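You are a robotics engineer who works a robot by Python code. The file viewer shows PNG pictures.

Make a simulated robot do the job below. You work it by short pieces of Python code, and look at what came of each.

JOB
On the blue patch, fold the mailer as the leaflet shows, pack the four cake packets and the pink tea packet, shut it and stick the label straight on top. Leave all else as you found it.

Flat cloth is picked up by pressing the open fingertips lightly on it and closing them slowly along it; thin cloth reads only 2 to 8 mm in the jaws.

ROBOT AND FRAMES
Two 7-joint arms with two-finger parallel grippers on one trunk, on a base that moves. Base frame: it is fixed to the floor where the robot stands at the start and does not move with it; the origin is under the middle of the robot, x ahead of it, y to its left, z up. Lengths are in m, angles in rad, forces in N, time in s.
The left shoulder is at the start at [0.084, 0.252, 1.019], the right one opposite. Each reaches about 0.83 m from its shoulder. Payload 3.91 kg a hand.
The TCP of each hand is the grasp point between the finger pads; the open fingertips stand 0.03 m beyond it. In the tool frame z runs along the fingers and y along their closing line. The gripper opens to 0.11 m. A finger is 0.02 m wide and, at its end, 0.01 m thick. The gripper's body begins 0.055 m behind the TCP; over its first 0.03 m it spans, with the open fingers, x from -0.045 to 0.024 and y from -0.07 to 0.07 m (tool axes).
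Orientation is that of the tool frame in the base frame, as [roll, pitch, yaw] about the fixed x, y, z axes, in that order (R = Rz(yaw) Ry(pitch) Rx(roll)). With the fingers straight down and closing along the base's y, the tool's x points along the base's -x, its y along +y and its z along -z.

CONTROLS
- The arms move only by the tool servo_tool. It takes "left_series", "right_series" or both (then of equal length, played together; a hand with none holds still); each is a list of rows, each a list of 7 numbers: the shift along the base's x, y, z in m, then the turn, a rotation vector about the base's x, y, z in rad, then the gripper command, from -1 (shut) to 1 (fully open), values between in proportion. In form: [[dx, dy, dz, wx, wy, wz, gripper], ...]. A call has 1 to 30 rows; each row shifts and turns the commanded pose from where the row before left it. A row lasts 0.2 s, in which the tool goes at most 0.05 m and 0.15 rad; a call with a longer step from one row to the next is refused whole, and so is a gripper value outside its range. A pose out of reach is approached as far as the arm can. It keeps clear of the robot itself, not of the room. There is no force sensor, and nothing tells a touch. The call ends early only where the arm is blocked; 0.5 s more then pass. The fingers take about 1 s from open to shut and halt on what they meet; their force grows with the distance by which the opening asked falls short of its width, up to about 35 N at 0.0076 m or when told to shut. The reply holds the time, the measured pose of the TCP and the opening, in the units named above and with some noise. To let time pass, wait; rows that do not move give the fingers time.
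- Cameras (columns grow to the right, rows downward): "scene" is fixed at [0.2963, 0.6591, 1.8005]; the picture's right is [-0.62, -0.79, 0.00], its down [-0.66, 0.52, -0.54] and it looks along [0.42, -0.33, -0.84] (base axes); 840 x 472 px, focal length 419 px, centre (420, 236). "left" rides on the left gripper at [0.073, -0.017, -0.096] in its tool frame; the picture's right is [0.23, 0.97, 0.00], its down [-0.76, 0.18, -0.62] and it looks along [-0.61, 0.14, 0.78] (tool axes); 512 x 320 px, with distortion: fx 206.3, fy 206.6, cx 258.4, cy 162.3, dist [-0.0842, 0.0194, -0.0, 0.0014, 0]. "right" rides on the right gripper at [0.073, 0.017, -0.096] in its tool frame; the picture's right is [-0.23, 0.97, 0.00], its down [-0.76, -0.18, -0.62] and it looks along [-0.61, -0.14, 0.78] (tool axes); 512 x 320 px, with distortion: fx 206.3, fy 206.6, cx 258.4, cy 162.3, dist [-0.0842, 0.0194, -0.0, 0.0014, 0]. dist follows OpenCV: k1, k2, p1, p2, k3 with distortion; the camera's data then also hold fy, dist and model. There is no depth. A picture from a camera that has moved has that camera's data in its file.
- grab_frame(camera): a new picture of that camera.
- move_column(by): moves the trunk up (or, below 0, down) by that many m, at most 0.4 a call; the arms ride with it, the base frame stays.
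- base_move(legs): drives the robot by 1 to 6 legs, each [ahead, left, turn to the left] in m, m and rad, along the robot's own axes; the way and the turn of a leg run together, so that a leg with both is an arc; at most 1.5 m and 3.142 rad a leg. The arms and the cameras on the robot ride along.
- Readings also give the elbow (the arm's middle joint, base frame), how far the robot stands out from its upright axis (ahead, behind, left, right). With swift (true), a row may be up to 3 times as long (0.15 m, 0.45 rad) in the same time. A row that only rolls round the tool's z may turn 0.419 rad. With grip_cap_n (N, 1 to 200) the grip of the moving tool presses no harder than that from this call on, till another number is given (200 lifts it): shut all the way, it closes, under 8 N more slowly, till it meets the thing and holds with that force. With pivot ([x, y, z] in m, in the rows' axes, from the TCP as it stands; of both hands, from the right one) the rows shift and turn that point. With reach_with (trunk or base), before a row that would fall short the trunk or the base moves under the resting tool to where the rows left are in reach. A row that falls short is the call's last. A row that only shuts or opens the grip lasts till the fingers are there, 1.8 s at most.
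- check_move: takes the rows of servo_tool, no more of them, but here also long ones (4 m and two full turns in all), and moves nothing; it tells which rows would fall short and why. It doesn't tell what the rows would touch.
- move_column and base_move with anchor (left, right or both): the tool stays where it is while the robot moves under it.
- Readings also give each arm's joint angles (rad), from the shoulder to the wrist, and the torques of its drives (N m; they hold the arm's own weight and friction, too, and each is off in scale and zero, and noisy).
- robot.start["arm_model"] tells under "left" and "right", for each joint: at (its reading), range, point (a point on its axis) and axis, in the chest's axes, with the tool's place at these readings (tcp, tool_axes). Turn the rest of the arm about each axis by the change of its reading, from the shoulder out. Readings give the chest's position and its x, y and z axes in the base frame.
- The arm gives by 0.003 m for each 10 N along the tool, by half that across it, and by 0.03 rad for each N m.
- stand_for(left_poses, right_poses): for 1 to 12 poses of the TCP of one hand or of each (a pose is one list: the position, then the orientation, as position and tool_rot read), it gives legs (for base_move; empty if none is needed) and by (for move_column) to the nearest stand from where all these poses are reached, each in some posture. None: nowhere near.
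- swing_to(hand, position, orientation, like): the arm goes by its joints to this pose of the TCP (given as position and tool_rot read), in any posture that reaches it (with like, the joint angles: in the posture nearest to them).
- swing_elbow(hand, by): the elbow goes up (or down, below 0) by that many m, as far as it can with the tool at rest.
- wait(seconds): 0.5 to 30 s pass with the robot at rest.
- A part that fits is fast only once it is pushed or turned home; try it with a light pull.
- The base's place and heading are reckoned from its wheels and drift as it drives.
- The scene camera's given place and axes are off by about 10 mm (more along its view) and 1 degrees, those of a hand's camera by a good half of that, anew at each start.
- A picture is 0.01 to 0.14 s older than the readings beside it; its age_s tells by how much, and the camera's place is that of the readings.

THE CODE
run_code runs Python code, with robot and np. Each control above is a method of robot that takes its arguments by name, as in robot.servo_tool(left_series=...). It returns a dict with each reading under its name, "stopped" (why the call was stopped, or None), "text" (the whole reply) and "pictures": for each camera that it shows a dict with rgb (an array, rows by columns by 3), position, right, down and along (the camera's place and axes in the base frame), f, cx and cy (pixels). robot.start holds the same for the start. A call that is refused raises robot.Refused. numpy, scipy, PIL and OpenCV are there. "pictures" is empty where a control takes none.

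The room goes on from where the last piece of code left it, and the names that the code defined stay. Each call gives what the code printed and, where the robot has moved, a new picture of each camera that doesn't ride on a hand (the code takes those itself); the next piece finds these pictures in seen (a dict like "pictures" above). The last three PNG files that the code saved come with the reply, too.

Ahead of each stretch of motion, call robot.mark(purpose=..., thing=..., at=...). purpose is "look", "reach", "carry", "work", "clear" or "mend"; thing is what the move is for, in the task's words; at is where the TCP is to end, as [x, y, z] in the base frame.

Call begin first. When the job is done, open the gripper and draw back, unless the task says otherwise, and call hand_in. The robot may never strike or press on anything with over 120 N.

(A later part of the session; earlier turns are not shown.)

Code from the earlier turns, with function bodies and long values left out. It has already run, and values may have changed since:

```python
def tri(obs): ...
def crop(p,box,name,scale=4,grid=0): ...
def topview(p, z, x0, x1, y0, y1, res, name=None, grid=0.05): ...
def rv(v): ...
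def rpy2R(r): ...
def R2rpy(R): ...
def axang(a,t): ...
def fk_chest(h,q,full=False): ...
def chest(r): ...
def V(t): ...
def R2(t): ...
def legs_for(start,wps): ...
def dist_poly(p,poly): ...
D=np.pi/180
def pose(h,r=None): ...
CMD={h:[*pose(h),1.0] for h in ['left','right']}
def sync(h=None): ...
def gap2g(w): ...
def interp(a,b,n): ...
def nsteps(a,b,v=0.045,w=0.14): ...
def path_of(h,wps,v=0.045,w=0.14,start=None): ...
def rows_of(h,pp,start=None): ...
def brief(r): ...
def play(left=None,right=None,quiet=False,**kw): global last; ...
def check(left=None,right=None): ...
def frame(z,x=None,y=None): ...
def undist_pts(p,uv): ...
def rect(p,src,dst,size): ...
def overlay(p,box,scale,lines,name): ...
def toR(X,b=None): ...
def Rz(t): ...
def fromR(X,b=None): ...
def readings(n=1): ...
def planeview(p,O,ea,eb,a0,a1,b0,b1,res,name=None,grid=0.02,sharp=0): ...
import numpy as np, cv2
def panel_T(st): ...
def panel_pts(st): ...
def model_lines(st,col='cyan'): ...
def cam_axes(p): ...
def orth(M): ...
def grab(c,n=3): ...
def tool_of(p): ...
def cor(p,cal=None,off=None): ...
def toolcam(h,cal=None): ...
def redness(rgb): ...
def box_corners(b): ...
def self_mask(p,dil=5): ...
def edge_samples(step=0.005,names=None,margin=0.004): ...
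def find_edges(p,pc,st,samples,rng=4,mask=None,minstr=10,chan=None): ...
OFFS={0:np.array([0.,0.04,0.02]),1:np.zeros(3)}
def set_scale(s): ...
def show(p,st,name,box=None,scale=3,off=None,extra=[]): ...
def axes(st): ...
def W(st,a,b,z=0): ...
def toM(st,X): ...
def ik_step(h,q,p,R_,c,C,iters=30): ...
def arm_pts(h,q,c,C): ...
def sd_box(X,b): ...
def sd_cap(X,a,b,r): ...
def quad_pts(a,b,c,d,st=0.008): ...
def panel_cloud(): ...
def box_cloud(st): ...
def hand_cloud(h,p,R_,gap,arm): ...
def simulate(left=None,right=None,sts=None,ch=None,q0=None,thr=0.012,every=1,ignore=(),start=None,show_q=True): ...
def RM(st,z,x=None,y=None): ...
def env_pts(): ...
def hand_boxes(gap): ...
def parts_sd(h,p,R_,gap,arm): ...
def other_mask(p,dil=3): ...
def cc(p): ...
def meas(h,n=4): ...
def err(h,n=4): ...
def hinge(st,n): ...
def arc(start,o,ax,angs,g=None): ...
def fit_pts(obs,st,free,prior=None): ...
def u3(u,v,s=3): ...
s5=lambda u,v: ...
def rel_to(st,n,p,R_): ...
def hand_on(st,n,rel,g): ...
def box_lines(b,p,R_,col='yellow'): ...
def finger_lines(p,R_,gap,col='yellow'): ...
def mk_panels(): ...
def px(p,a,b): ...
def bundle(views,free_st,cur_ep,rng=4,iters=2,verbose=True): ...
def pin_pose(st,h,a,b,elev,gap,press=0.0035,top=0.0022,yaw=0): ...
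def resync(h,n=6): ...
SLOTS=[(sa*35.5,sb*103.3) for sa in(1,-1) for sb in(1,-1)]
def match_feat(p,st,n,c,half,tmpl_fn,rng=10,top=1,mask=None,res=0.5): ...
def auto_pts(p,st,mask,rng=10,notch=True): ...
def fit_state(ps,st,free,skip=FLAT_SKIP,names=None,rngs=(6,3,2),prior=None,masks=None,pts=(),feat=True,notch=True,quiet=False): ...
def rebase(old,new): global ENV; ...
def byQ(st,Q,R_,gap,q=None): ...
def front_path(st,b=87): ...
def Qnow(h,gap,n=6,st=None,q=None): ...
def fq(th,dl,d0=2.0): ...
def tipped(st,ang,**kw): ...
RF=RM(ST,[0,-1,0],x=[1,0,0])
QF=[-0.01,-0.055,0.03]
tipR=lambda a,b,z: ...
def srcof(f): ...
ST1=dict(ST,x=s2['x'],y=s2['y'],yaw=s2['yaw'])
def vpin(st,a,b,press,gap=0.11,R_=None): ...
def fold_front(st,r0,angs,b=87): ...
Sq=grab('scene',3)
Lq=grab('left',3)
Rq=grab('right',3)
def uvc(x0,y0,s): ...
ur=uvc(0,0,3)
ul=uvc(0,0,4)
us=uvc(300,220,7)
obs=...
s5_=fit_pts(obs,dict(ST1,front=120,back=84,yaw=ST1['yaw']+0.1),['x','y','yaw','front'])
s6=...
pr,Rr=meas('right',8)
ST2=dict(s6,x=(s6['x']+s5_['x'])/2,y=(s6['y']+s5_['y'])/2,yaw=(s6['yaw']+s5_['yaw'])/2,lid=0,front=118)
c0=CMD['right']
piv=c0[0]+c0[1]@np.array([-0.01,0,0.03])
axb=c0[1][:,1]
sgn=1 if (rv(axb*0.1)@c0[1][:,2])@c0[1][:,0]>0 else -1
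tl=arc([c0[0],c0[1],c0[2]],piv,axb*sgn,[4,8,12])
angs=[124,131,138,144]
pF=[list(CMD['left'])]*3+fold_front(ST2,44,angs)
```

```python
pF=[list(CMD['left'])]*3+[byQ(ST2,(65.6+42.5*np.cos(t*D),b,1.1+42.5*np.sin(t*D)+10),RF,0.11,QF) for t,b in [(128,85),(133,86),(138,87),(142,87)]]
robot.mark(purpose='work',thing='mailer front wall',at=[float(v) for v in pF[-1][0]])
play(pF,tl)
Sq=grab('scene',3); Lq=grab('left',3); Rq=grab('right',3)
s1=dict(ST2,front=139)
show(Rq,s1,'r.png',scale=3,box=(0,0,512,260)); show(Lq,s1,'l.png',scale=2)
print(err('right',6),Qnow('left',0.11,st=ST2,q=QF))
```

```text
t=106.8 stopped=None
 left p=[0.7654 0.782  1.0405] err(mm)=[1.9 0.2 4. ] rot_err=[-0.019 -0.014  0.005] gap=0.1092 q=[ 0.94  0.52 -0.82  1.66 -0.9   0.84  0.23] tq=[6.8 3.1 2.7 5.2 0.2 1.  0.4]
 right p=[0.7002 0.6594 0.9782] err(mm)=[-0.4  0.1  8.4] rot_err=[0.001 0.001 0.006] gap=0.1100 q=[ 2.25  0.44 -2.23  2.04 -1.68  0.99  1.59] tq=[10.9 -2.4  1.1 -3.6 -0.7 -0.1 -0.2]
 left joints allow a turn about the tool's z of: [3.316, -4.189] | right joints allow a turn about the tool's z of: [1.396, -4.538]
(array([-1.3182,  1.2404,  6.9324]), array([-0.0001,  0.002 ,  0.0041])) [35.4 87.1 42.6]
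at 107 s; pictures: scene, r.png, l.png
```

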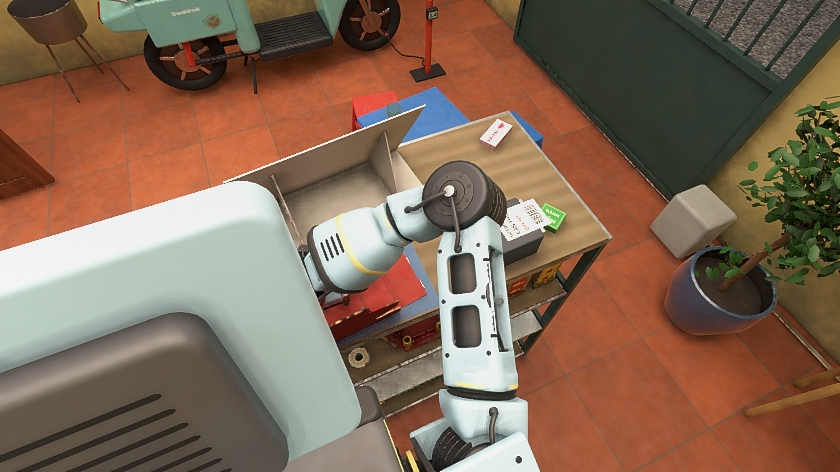

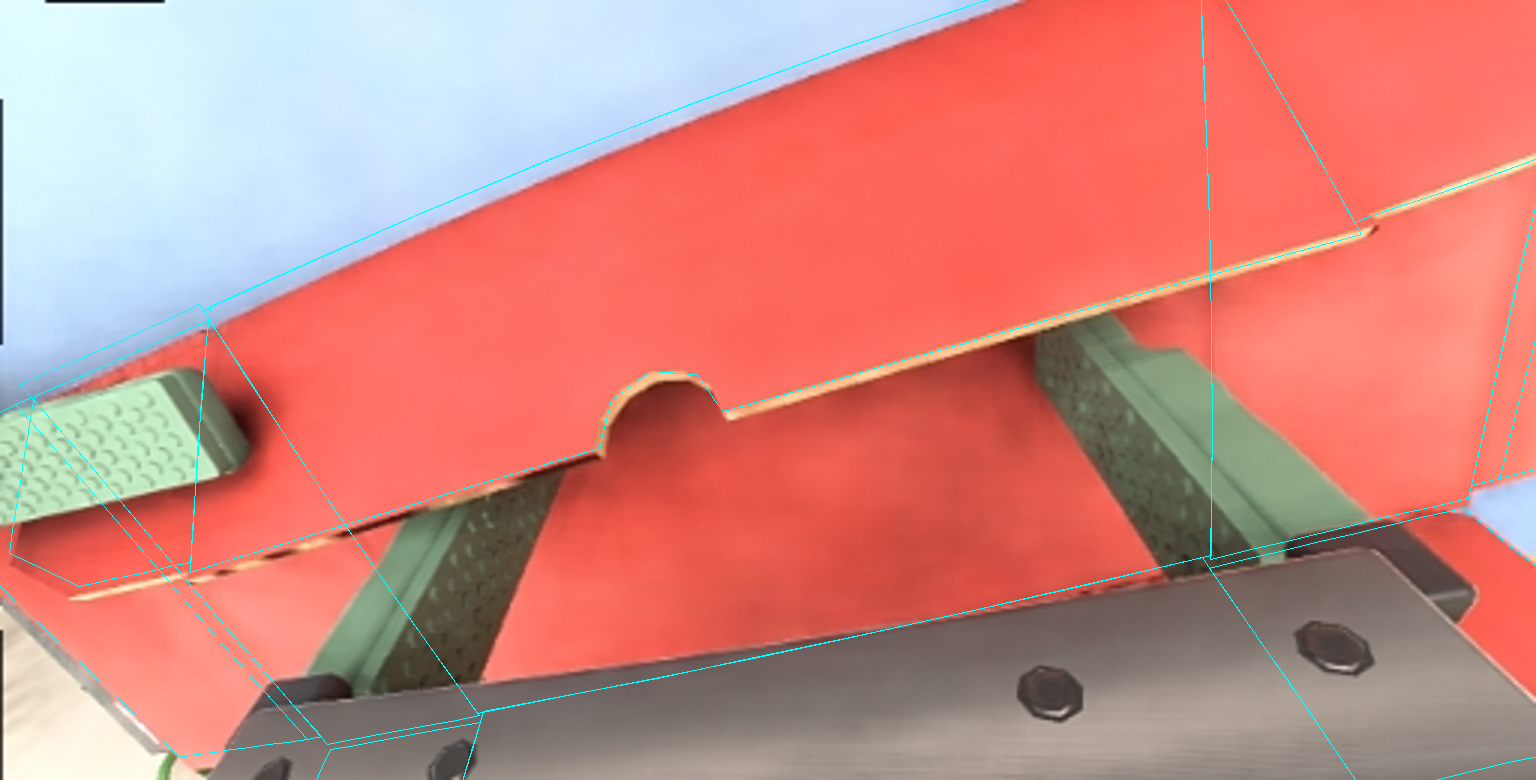

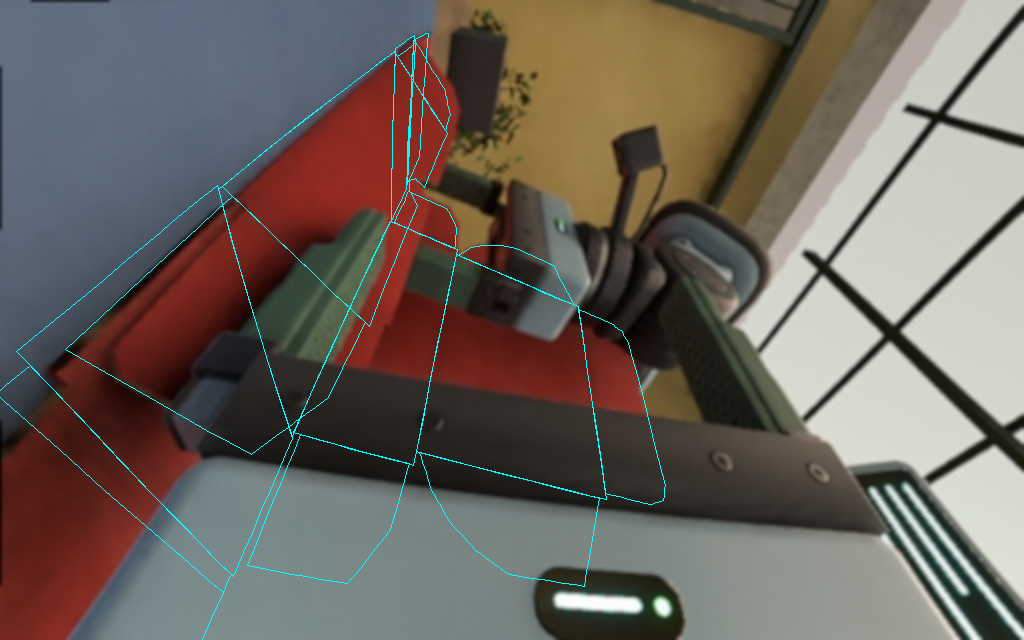

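```python
obs=[(Rq,'front',(130.3,11),ur(602,455)),(Rq,'front',(130.3,-11),ur(728,416)),(Rq,'front',(130.3,107.2),ur(189,582)),(Rq,'front',(130.3,-107.2),ur(1368,233)),
(Rq,'front',(68.5,107.2),ur(208,331)),(Rq,'outR',(-68,-174),ur(1464,510))]
u2=uvc(0,0,2)
obs+=[(Lq,'front',(68.5,107.2),u2(240,205)),(Lq,'outL',(68,174),u2(48,372))]
s7=fit_pts(obs,dict(ST2,front=134),['x','y','yaw','front'])
s7=fit_state([Rq],s7,['x','y','yaw','front'],skip=set(),names=['front','ftR','inL'],feat=False,pts=obs)
show(Rq,s7,'r.png',scale=3,box=(0,0,512,260))
pr,Rr=meas('right',8)
for q_ in [(0.01,0.055,-0.01),(0.01,-0.055,-0.01)]: print(np.round(toM(s7,pr+Rr@q_)*1000,1))
print(Qnow('left',0.11,st=s7,q=QF))
```

```text
res [-0.6  1.4 -0.9  1.8  0.3  1.6  2.7  0.3  3.8 -0.2  3.1 -3.2 -4.7 -0.3 -7.4 -0.8]
x=0.6969±0.0006, y=0.6751±0.0004, yaw=-0.1588±0.0025, front=136.4149±0.7989
  centre in F0 [-17.4545 142.3264   0.    ] yaw 4.904172593843164
fit [(11, 0.41)] pts [-0.5  1.4 -0.8  1.9  0.3  1.6  2.9  0.4  3.9 -0.2  3.1 -3.1 -4.6 -0.3 -7.2 -0.9] 
   x=0.6968±0.0003, y=0.6751±0.0002, yaw=-0.1591±0.0014, front=136.4±0.4
  centre in F0 [-17.5 142.3   0. ] yaw 4.88
[  7.4 -69.5  44.4]
[17.5 40.1 44.4]
[39.3 87.2 42.6]
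at 107 s; pictures: r.png
```

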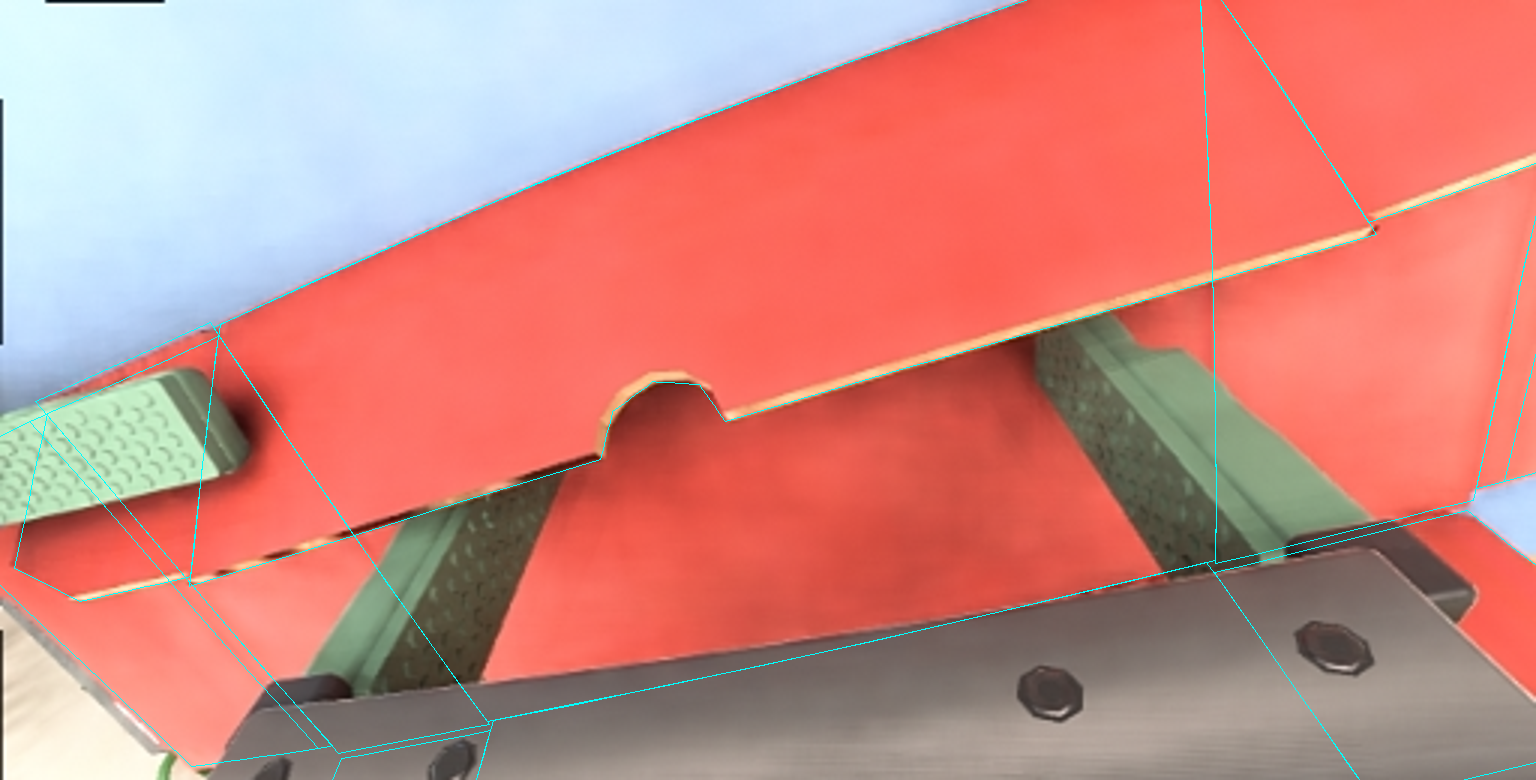

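```python
ST=dict(s7,front=86,back=74,lid=0)
def tab_pose(st,name,tau,r,hgt,R_,off=0):
    s=1 if name[-1]=='L' else -1;f=1 if name[0]=='f' else -1
    T=panel_T(dict(st,z=st['zz'],**{name:tau}))[name]
    X=T[0]@np.array([f*(65.6+hgt),s*(105.4+r),0])/1000+T[1];n=-T[0][:,2]
    # upper tip edge of the closed fingers
    sy=1 if R_[2,1]>0 else -1
    E=X+n*(0.0011+off/1000+0.01*abs(n@R_[:,0]))
    return [E-R_@np.array([0,sy*0.01,0.03]),R_,-1.0]
def RTab(st,s,el=45): return RM(st,[0,-s*np.cos(el*D),-np.sin(el*D)],x=[1,0,0])
RTL=RTab(ST,1)
taus=[0,15,30,45,60,75,90,105,120,132,140,146]
rr=lambda t:np.interp(t,[0,80,120],[45,43,50])
pT=[tab_pose(ST,'ftL',t,rr(t),30,RTL) for t in taus]
# release of the wall
rel=[byQ(ST,(a,b,z),RF,0.11,QF) for a,b,z in [(50,87,52),(64,89,56),(76,96,56)]]
pre=tab_pose(ST,'ftL',0,45,30,RTL,off=10)
pA=rel+path_of('left',[(pre[0]+[0,0,0.004],RTL,-1.0)],start=rel[-1],w=0.12)
for w in pA+pT: print(np.round(toM(ST,w[0])*1000),round(float(w[2]),2))
sts=[dict(ST,front=t) for t in [110,90,86]]+[ST]*(len(pA)-3)+[dict(ST,ftL=t) for t in taus]
q=simulate(pA+pT,None,sts)
check(pA+pT,None)
```

```text
[ 63. 116. 107.] 1.0
[ 77. 118. 111.] 1.0
[ 89. 125. 111.] 1.0
[ 89. 133. 102.] 0.71
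[ 89. 140.  93.] 0.43
[ 89. 148.  84.] 0.14
[ 89. 156.  75.] -0.14
[ 89. 163.  66.] -0.43
[ 89. 171.  57.] -0.71
[ 89. 179.  48.] -1.0
[ 79. 179.  44.] -1.0
[ 66. 180.  45.] -1.0
[ 54. 177.  46.] -1.0
[ 42. 170.  47.] -1.0
[ 33. 161.  48.] -1.0
[ 27. 148.  48.] -1.0
[ 23. 135.  48.] -1.0
[ 21. 125.  48.] -1.0
[ 21. 114.  48.] -1.0
[ 25. 106.  48.] -1.0
[ 29. 101.  48.] -1.0
[32. 97. 48.] -1.0
   ('left', 'body', 'ftL') 5.5 mm @0
   ('left', 'fingers', 'front') -1.3 mm @1
   ('left', 'fingers', 'ftL') 0.0 mm @10
   ('right', 'fingers', 'base') -4.9 mm @0
   ('right', 'fingers', 'ftL') 6.2 mm @20
   ('right', 'fingers', 'table') -1.6 mm @0
left q end [ 1.42  0.57 -1.32  1.85 -1.67  0.92  1.23] margin [1.55 0.9  1.24 0.58 1.18 1.02 1.77] elbow [-0.14   0.653  0.16 ]
at 107 s; pictures: scene
```

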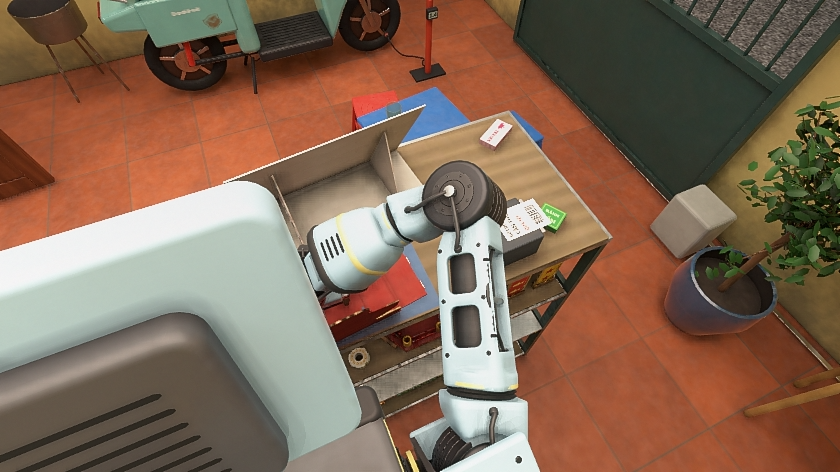

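```python
robot.mark(purpose='reach',thing='mailer front left corner tab',at=[float(v) for v in pA[-1][0]])
play(pA,None)
Sq=grab('scene',3); Lq=grab('left',3); Rq=grab('right',3)
s8=fit_state([Lq,Rq],ST,['x','y','yaw','front','ftL'],skip=set(),names=['front','ftL','inL'],feat=False,rngs=(10,4,2))
show(Rq,s8,'r.png',scale=3,box=(0,0,512,260)); show(Lq,s8,'l.png',scale=3,box=(0,0,512,260))
print(err('left',6))
```

```text
t=109.2 stopped=None
 left p=[0.8131 0.8407 0.9893] err(mm)=[ 0.4  3.3 -2.5] rot_err=[-0.002  0.     0.001] gap=0.0000 q=[ 1.39  0.7  -1.23  1.7  -1.44  1.    0.88] tq=[11.4  1.1 10.2  2.9  0.6 -0.4 -0.1]
 right p=[0.7002 0.6594 0.9782] err(mm)=[-0.4  0.1  8.4] rot_err=[ 0.    -0.001  0.006] gap=0.1100 q=[ 2.25  0.44 -2.23  2.04 -1.68  0.99  1.59] tq=[11.8 -2.   1.7 -3.1 -0.5 -0.2 -0.1]
 left joints allow a turn about the tool's z of: [3.84, -2.094]
fit [(42, 0.23), (9, 0.14)] pts [] 
   x=0.6967±0.0034, y=0.6743±0.0011, yaw=-0.1404±0.0169, front=82.3±2.7, ftL=-6.6±17.9
  centre in F0 [-17.4 141.5   0. ] yaw 5.96
(array([ 0.5466,  2.8638, -2.9956]), array([0.0007, 0.0005, 0.0034]))
at 109 s; pictures: scene, r.png, l.png
```

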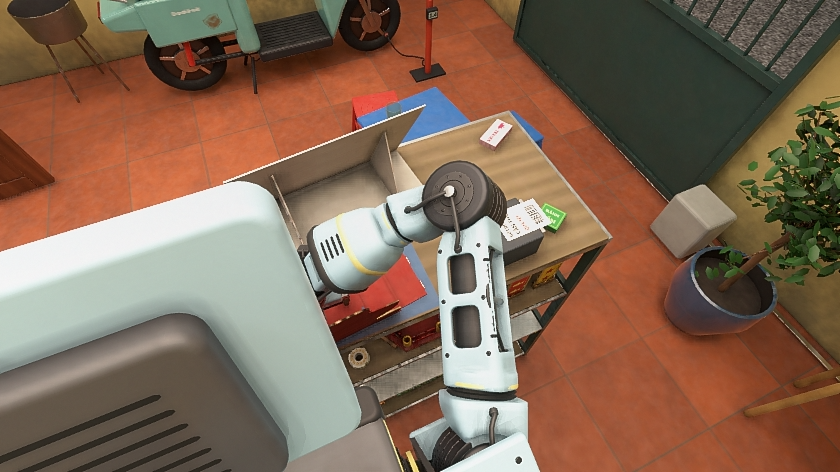

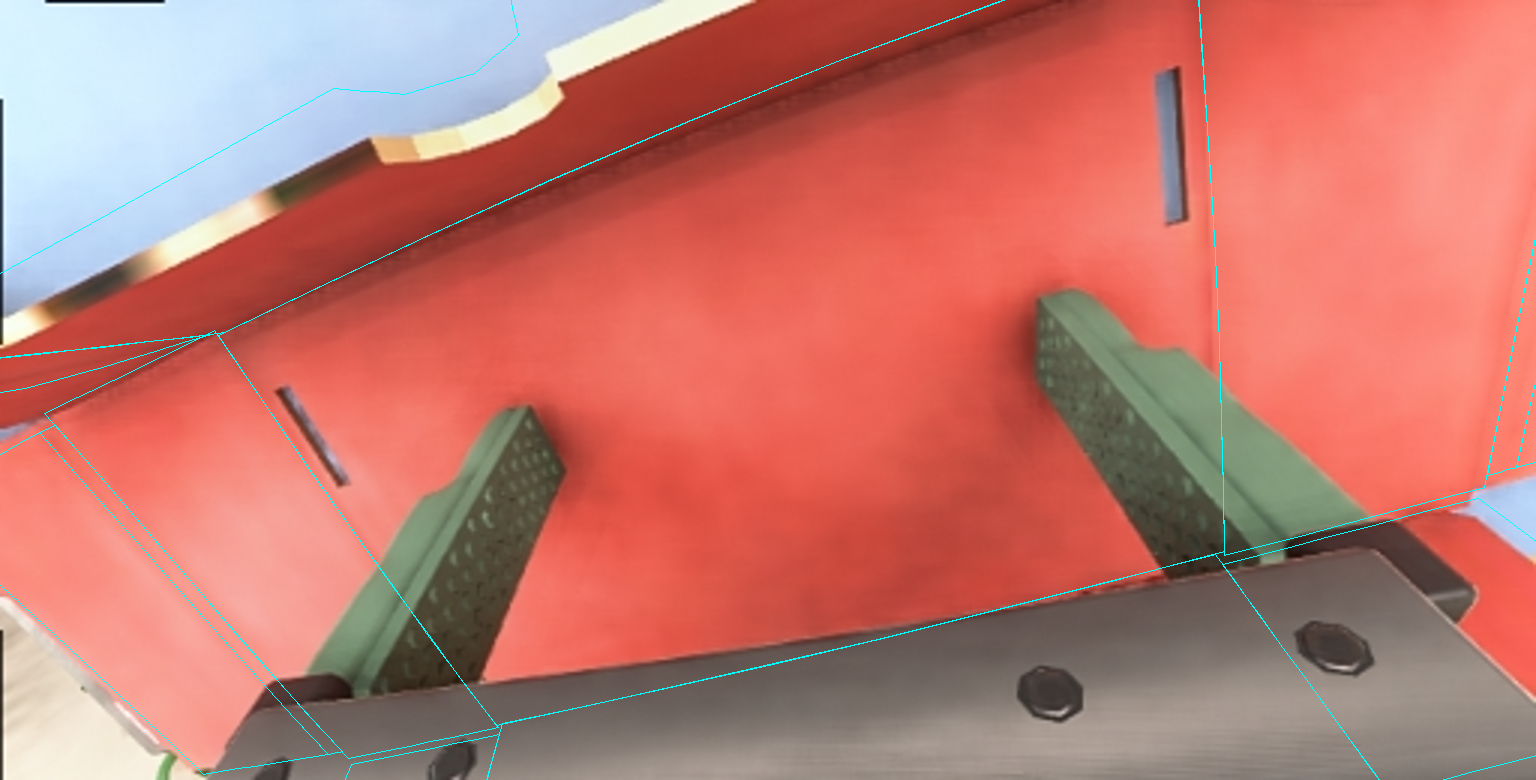

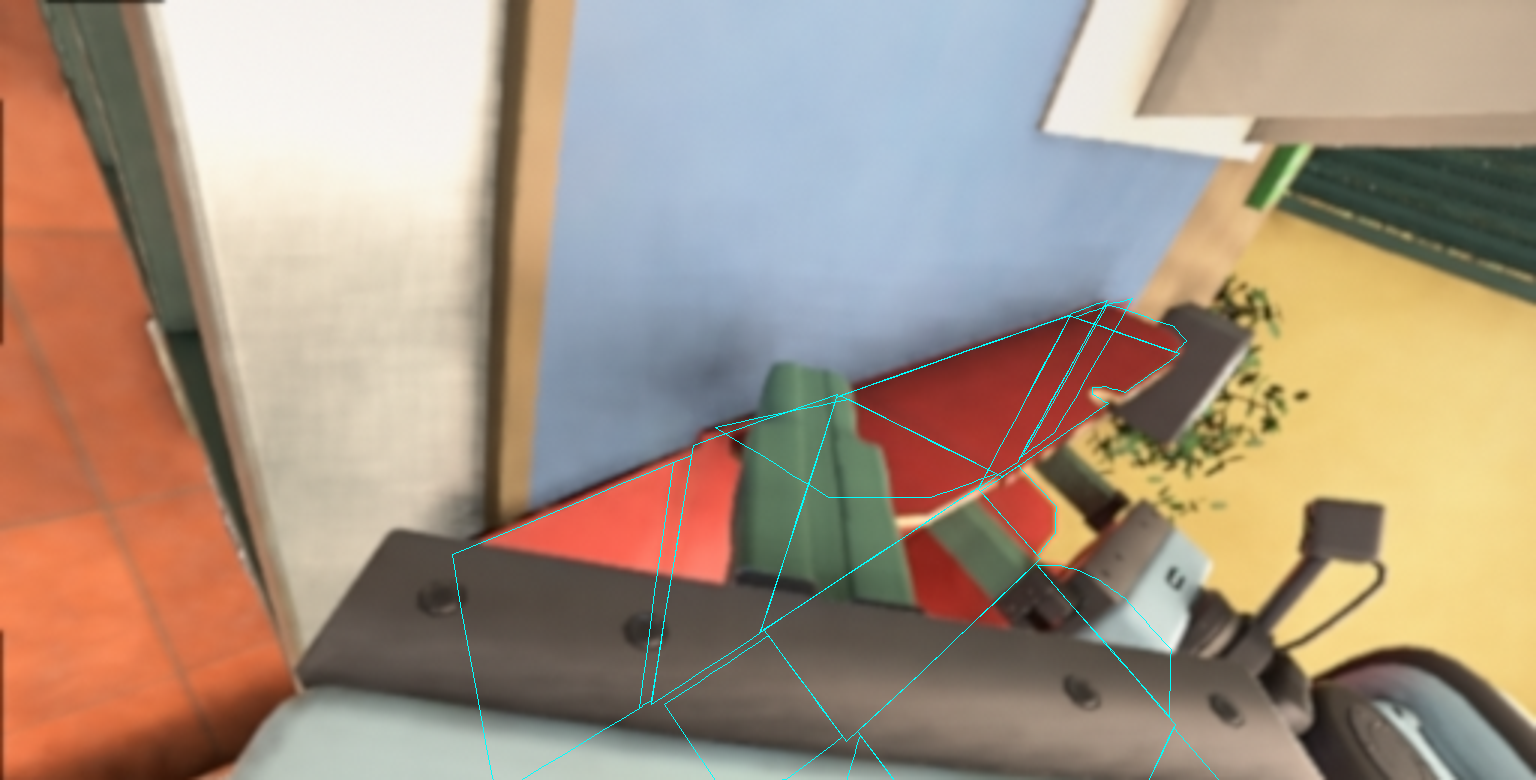

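```python
print(SLOTS)
obs=[(Rq,'front',(130.3,11),ur(378,155)),(Rq,'front',(130.3,-11),ur(553,67)),(Rq,'outR',(-68,-174),ur(1466,510)),(Rq,'inL',(61.3,242),ur(0,0))][:3]
s8=fit_state([Lq,Rq],dict(ST,front=88),['x','y','yaw','front'],skip=set(),names=['front','inL'],feat=True,notch=False,pts=obs,rngs=(6,3,2))
show(Rq,s8,'r.png',scale=3,box=(0,0,512,260)); show(Lq,s8,'l.png',scale=3,box=(0,0,512,260))
```

```text
[(35.5, 103.3), (35.5, -103.3), (-35.5, 103.3), (-35.5, -103.3)]
fit [(18, 2.39), (12, 0.24)] pts [-0.8 -1.  -0.1  1.4  2.1 -0.3 -1.6  0.4  3.5  0.8] 
   x=0.6951±0.0003, y=0.6749±0.0002, yaw=-0.1640±0.0022, front=87.5±0.3
  centre in F0 [-19.1 141.7   0. ] yaw 4.61
at 109 s; pictures: r.png, l.png
```

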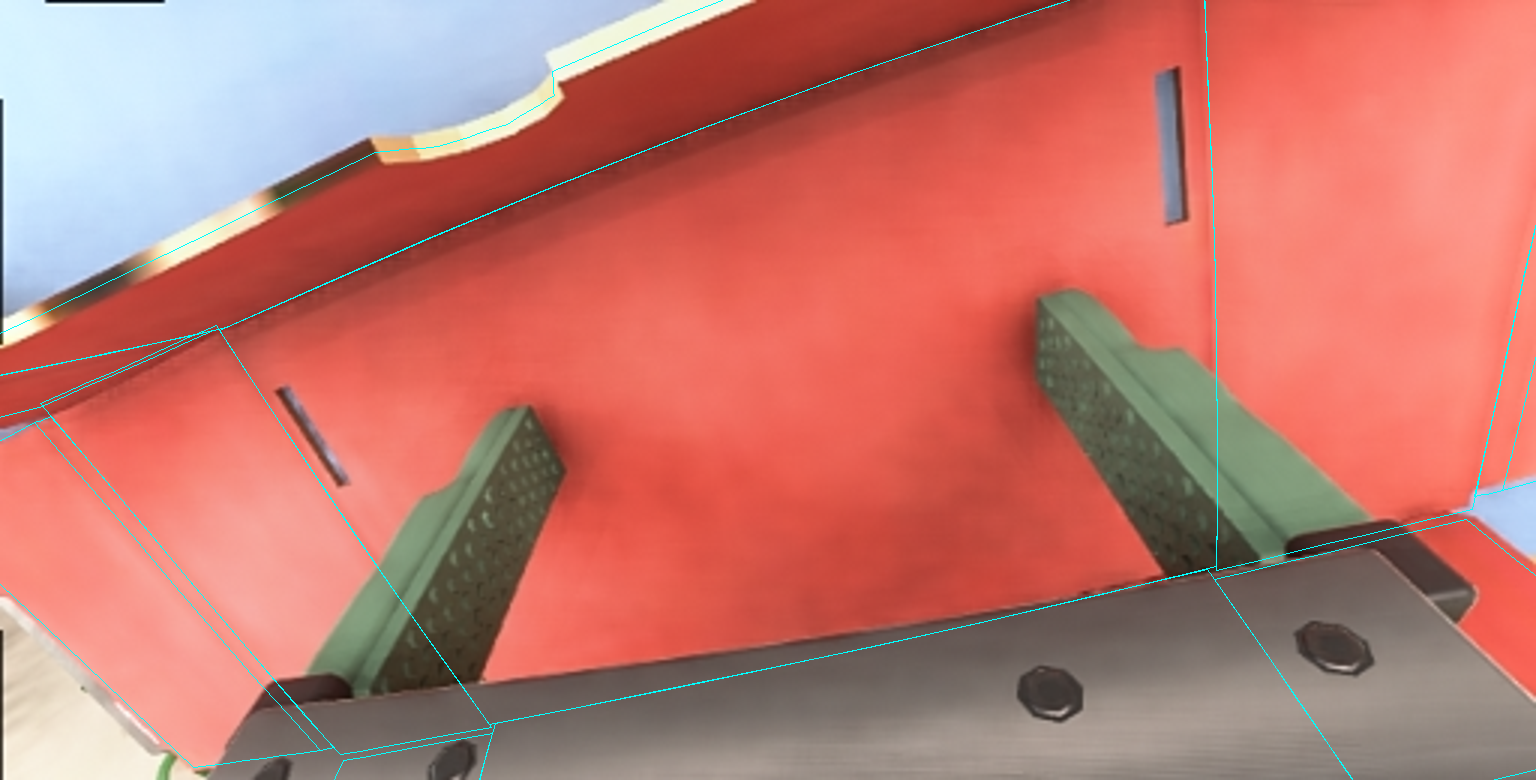

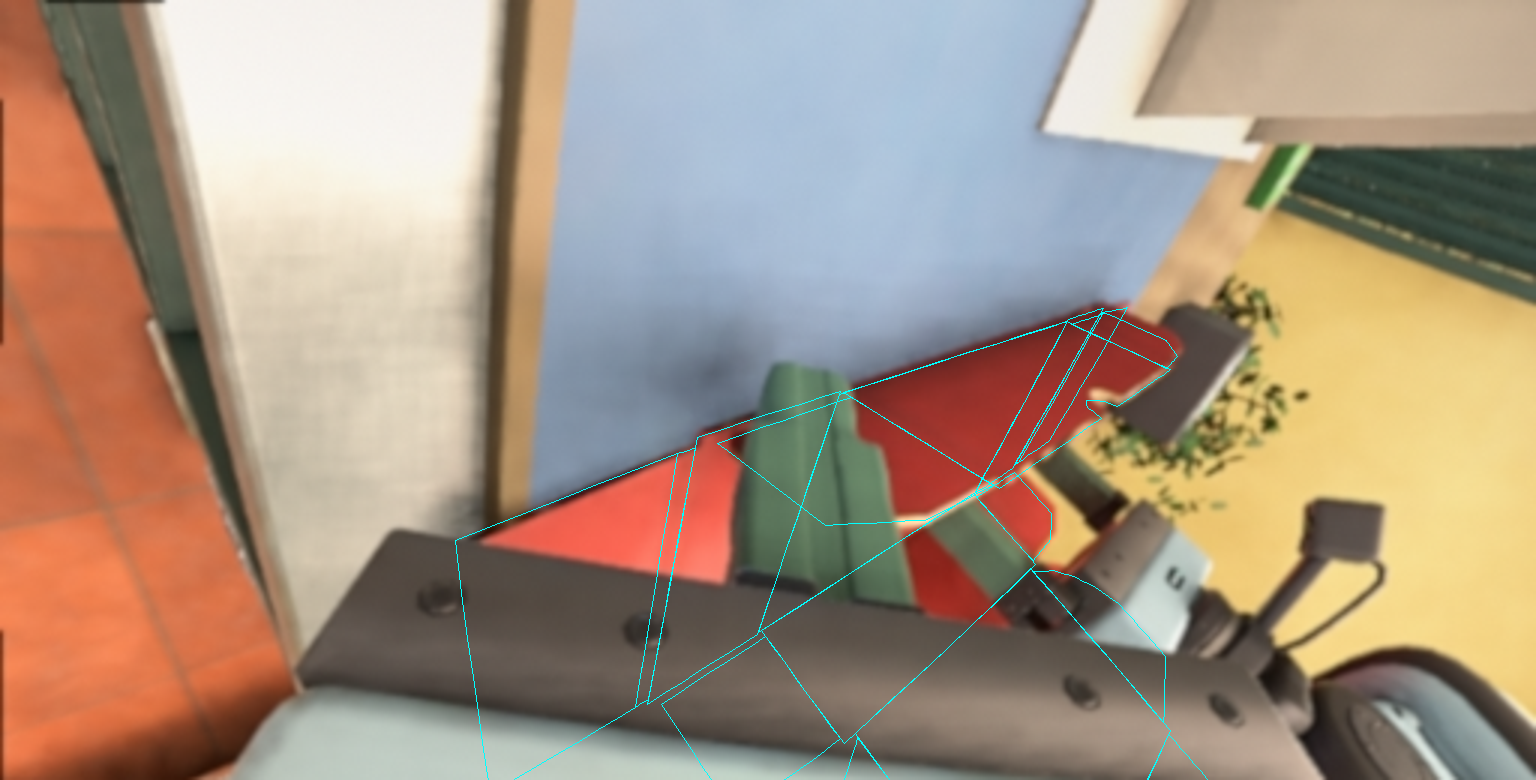

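```python
ST=dict(s8,yaw=-0.159,front=86,back=74)
resync('left')
pT=[tab_pose(ST,'ftL',t,rr(t),30,RTL) for t in taus]
robot.mark(purpose='work',thing='mailer front left corner tab',at=[float(v) for v in pT[-1][0]])
play(pT,None)
Sq=grab('scene',3); Lq=grab('left',3); Rq=grab('right',3)
s1=dict(ST,ftL=144)
show(Rq,s1,'r.png',scale=3,box=(0,0,512,260)); show(Lq,s1,'l.png',scale=3,box=(0,0,512,260))
print(err('left',6))
```

```text
t=111.9 stopped=None
 left p=[0.7406 0.7673 0.9938] err(mm)=[-1.5  1.3  2. ] rot_err=[-0.002  0.002 -0.001] gap=0.0000 q=[ 1.4   0.56 -1.29  1.86 -1.69  0.95  1.23] tq=[11.4 -0.7 10.3  2.6  0.2 -0.9 -0.1]
 right p=[0.7003 0.6593 0.9782] err(mm)=[-0.3  0.   8.4] rot_err=[ 0.    -0.001  0.006] gap=0.1097 q=[ 2.25  0.44 -2.23  2.04 -1.68  0.98  1.59] tq=[11.3 -2.6  2.  -3.  -0.4 -0.4 -0.1]
 left joints allow a turn about the tool's z of: [4.189, -1.745]
(array([0.347 , 1.2814, 3.3261]), array([ 0.0005,  0.0037, -0.0002]))
at 112 s; pictures: scene, r.png, l.png
```

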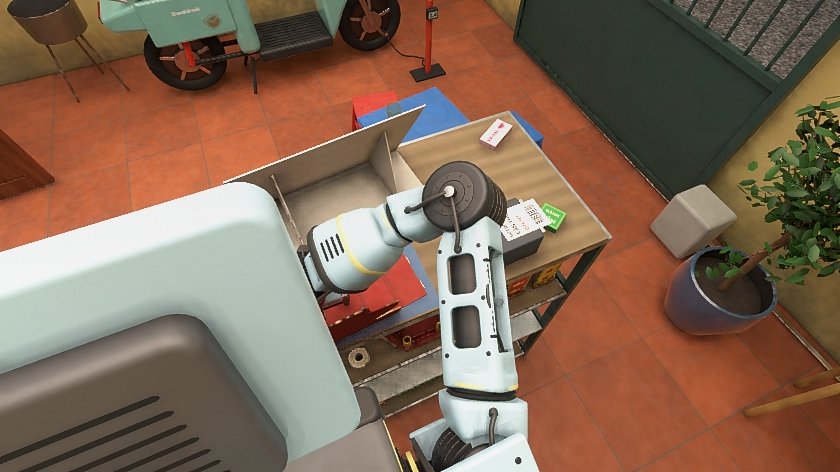

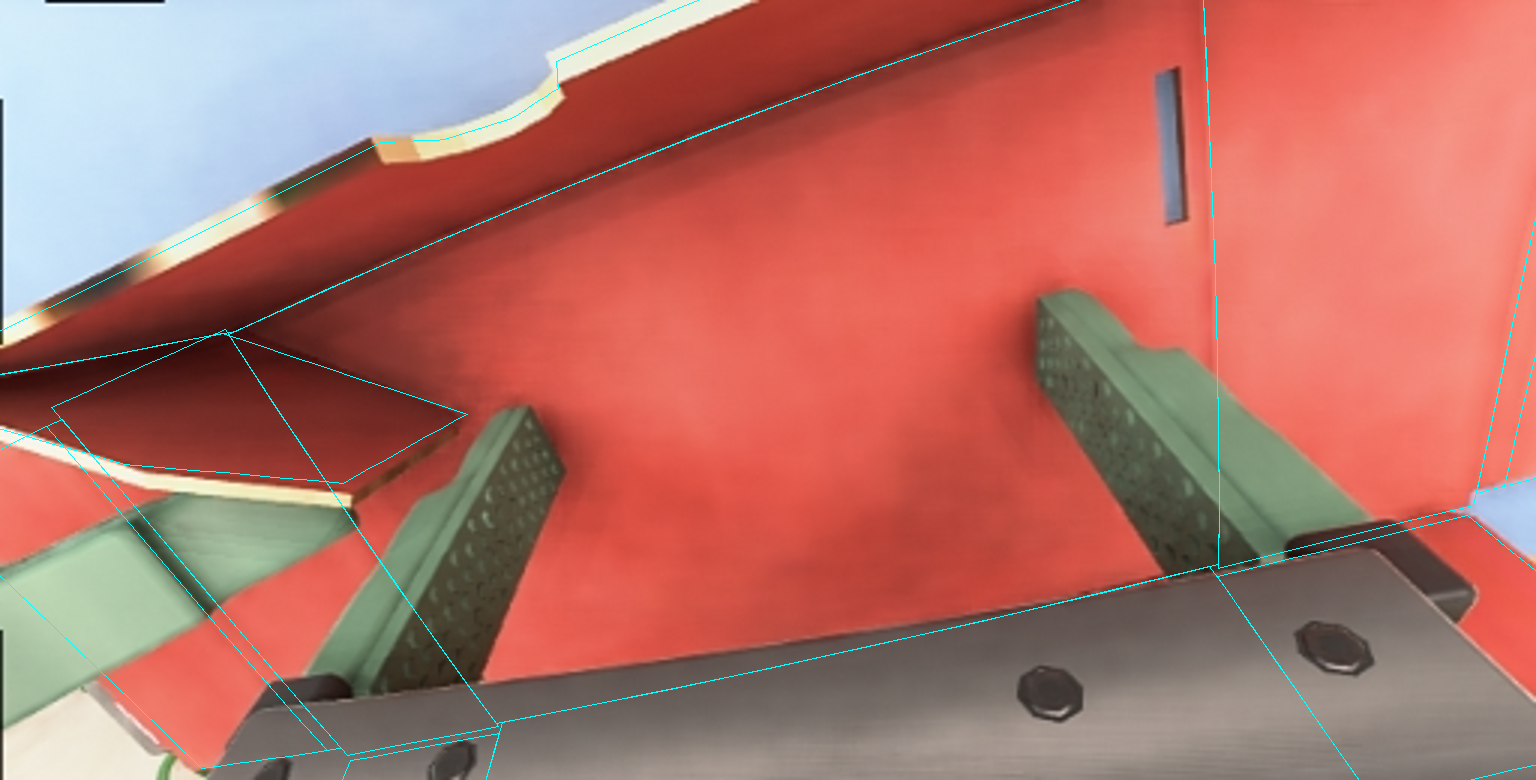

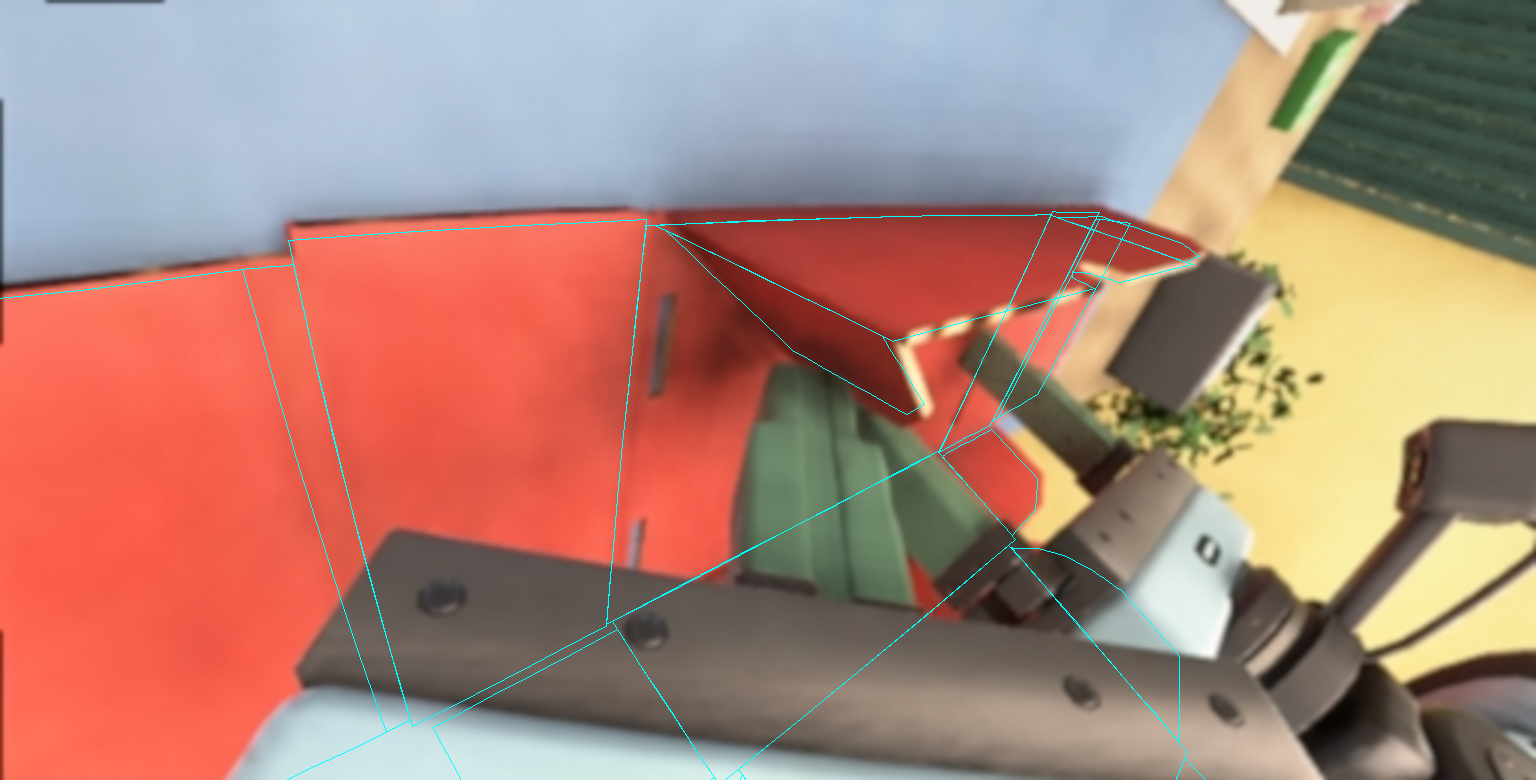

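```python
SL=fit_state([Lq],dict(ST,front=87.5,ftL=141),['x','y','yaw'],skip=set(),names=['outL','inL','front'],feat=True,notch=False,rngs=(8,4,2))
print(np.round(toM(ST,[SL['x'],SL['y'],SL['zz']])*1000,1),(SL['yaw']-ST['yaw'])/D)
SL=dict(SL,ftL=92,back=74)
def byE(st,E,R_,g=-1.0):
    sy=1 if R_[2,1]>0 else -1
    return [W(st,*(np.array(E)/1000))-R_@np.array([0,sy*0.01,0.03]),R_,g]
tausB=[0,15,30,45,60,75,90,105,120,132,140,147]
pB=[tab_pose(SL,'btL',t,np.interp(t,[0,30,80,120],[50,45,43,50]),np.interp(t,[0,60,147],[32,24,26]),RTL) for t in tausB]
way=[byE(SL,E,RTL) for E in [(22,88,33),(12,115,35),(-12,150,37),(-45,174,37),(-75,177,35),(-96,174,33),(-96,160,32)]]
for w in way+pB: print(np.round(toM(SL,w[0]+w[1]@np.array([0,0.01*np.sign(RTL[2,1]),0.03]))*1000))
sts=[dict(SL,ftL=t) for t in [120,92]]+[SL]*5+[dict(SL,btL=t) for t in tausB]
q=simulate(way+pB,None,sts)
check(way+pB,None)
```

```text
fit [(54, 0.42)] pts [-0.2 -1. ] 
   x=0.6990±0.0004, y=0.6717±0.0006, yaw=-0.1358±0.0032
  centre in F0 [-14.5 139.5   0. ] yaw 6.22
[ 4.4 -2.5  0. ] 1.3287211563029717
[22. 88. 33.]
[ 12. 115.  35.]
[-12. 150.  37.]
[-45. 174.  37.]
[-75. 177.  35.]
[-96. 174.  33.]
[-96. 160.  32.]
[-85. 155.  29.]
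[-72. 154.  30.]
[-60. 149.  32.]
[-48. 142.  33.]
[-39. 133.  34.]
[-33. 120.  36.]
[-29. 107.  37.]
[-28.  96.  38.]
[-28.  85.  38.]
[-32.  77.  37.]
[-36.  72.  36.]
[-39.  68.  36.]
   ('left', 'body', 'earL') 8.2 mm @18
   ('left', 'fingers', 'btL') -1.5 mm @7
   ('left', 'fingers', 'ftL') 3.3 mm @0
   ('right', 'fingers', 'base') -4.3 mm @0
   ('right', 'fingers', 'table') -1.6 mm @0
left q end [ 1.35  0.6  -1.32  2.1  -1.88  0.95  1.47] margin [1.59 1.   1.25 0.11 0.99 1.06 1.53] elbow [-0.153  0.661  0.145]
at 112 s; pictures: scene
```

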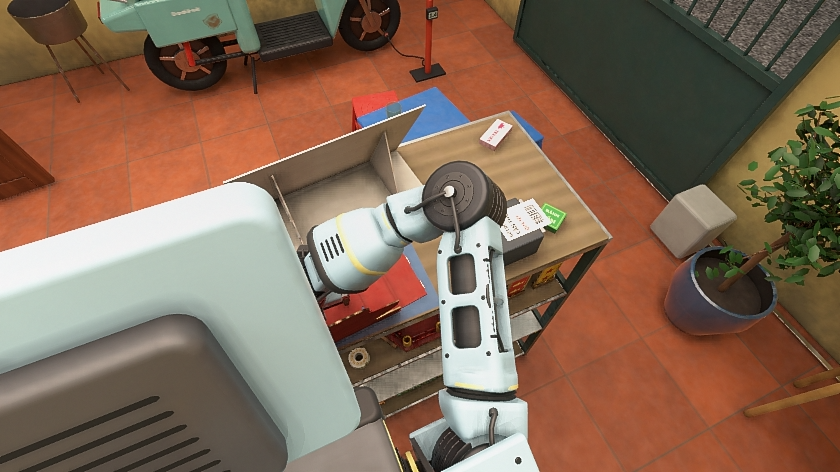

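```python
def mix(A,B,w=0.5): return dict(A,**{k:(1-w)*A[k]+w*B[k] for k in ['x','y','yaw']})
SM=mix(SL,ST)
way=[byE(SM,E,RTL) for E in [(22,88,33),(12,115,35),(-10,150,37),(-42,176,37),(-75,180,35),(-98,176,33),(-98,160,32)]]
pB=[tab_pose(SM,'btL',t,np.interp(t,[0,30,80,120],[50,45,43,50]),np.interp(t,[0,60,147],[32,24,26]),RTL) for t in tausB]
print(check(way+pB,None))
robot.mark(purpose='reach',thing='mailer back left corner tab',at=[float(v) for v in way[-1][0]])
play(way,None)
Lq=grab('left',3); Rq=grab('right',3)
s1=dict(SM,ftL=92)
show(Rq,s1,'r.png',scale=3,box=(0,0,512,260)); show(Lq,s1,'l.png',scale=3,box=(0,0,512,260))
print(err('left',6))
```

```text
every row is in reach
t=114.3 stopped=None
 left p=[0.6294 0.8747 0.9901] err(mm)=[ 1.3  0.8 -0.2] rot_err=[-0.002  0.002 -0.001] gap=0.0000 q=[ 1.24  0.94 -1.3   2.39 -1.87  0.88  1.43] tq=[ 7.7  2.8  8.5  2.8  0.3 -0.6 -0.1]
 right p=[0.7005 0.6593 0.9782] err(mm)=[-0.1  0.   8.4] rot_err=[-0.001 -0.002  0.003] gap=0.1100 q=[ 2.22  0.45 -2.22  2.04 -1.69  1.    1.59] tq=[11.3 -2.8  1.6 -2.9 -0.4 -0.2 -0.1]
 left joints allow a turn about the tool's z of: [4.538, -1.571]
(array([ 3.3218, -1.4103,  1.0134]), array([-0.0001,  0.0013,  0.    ]))
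at 114 s; pictures: scene, r.png, l.png
```

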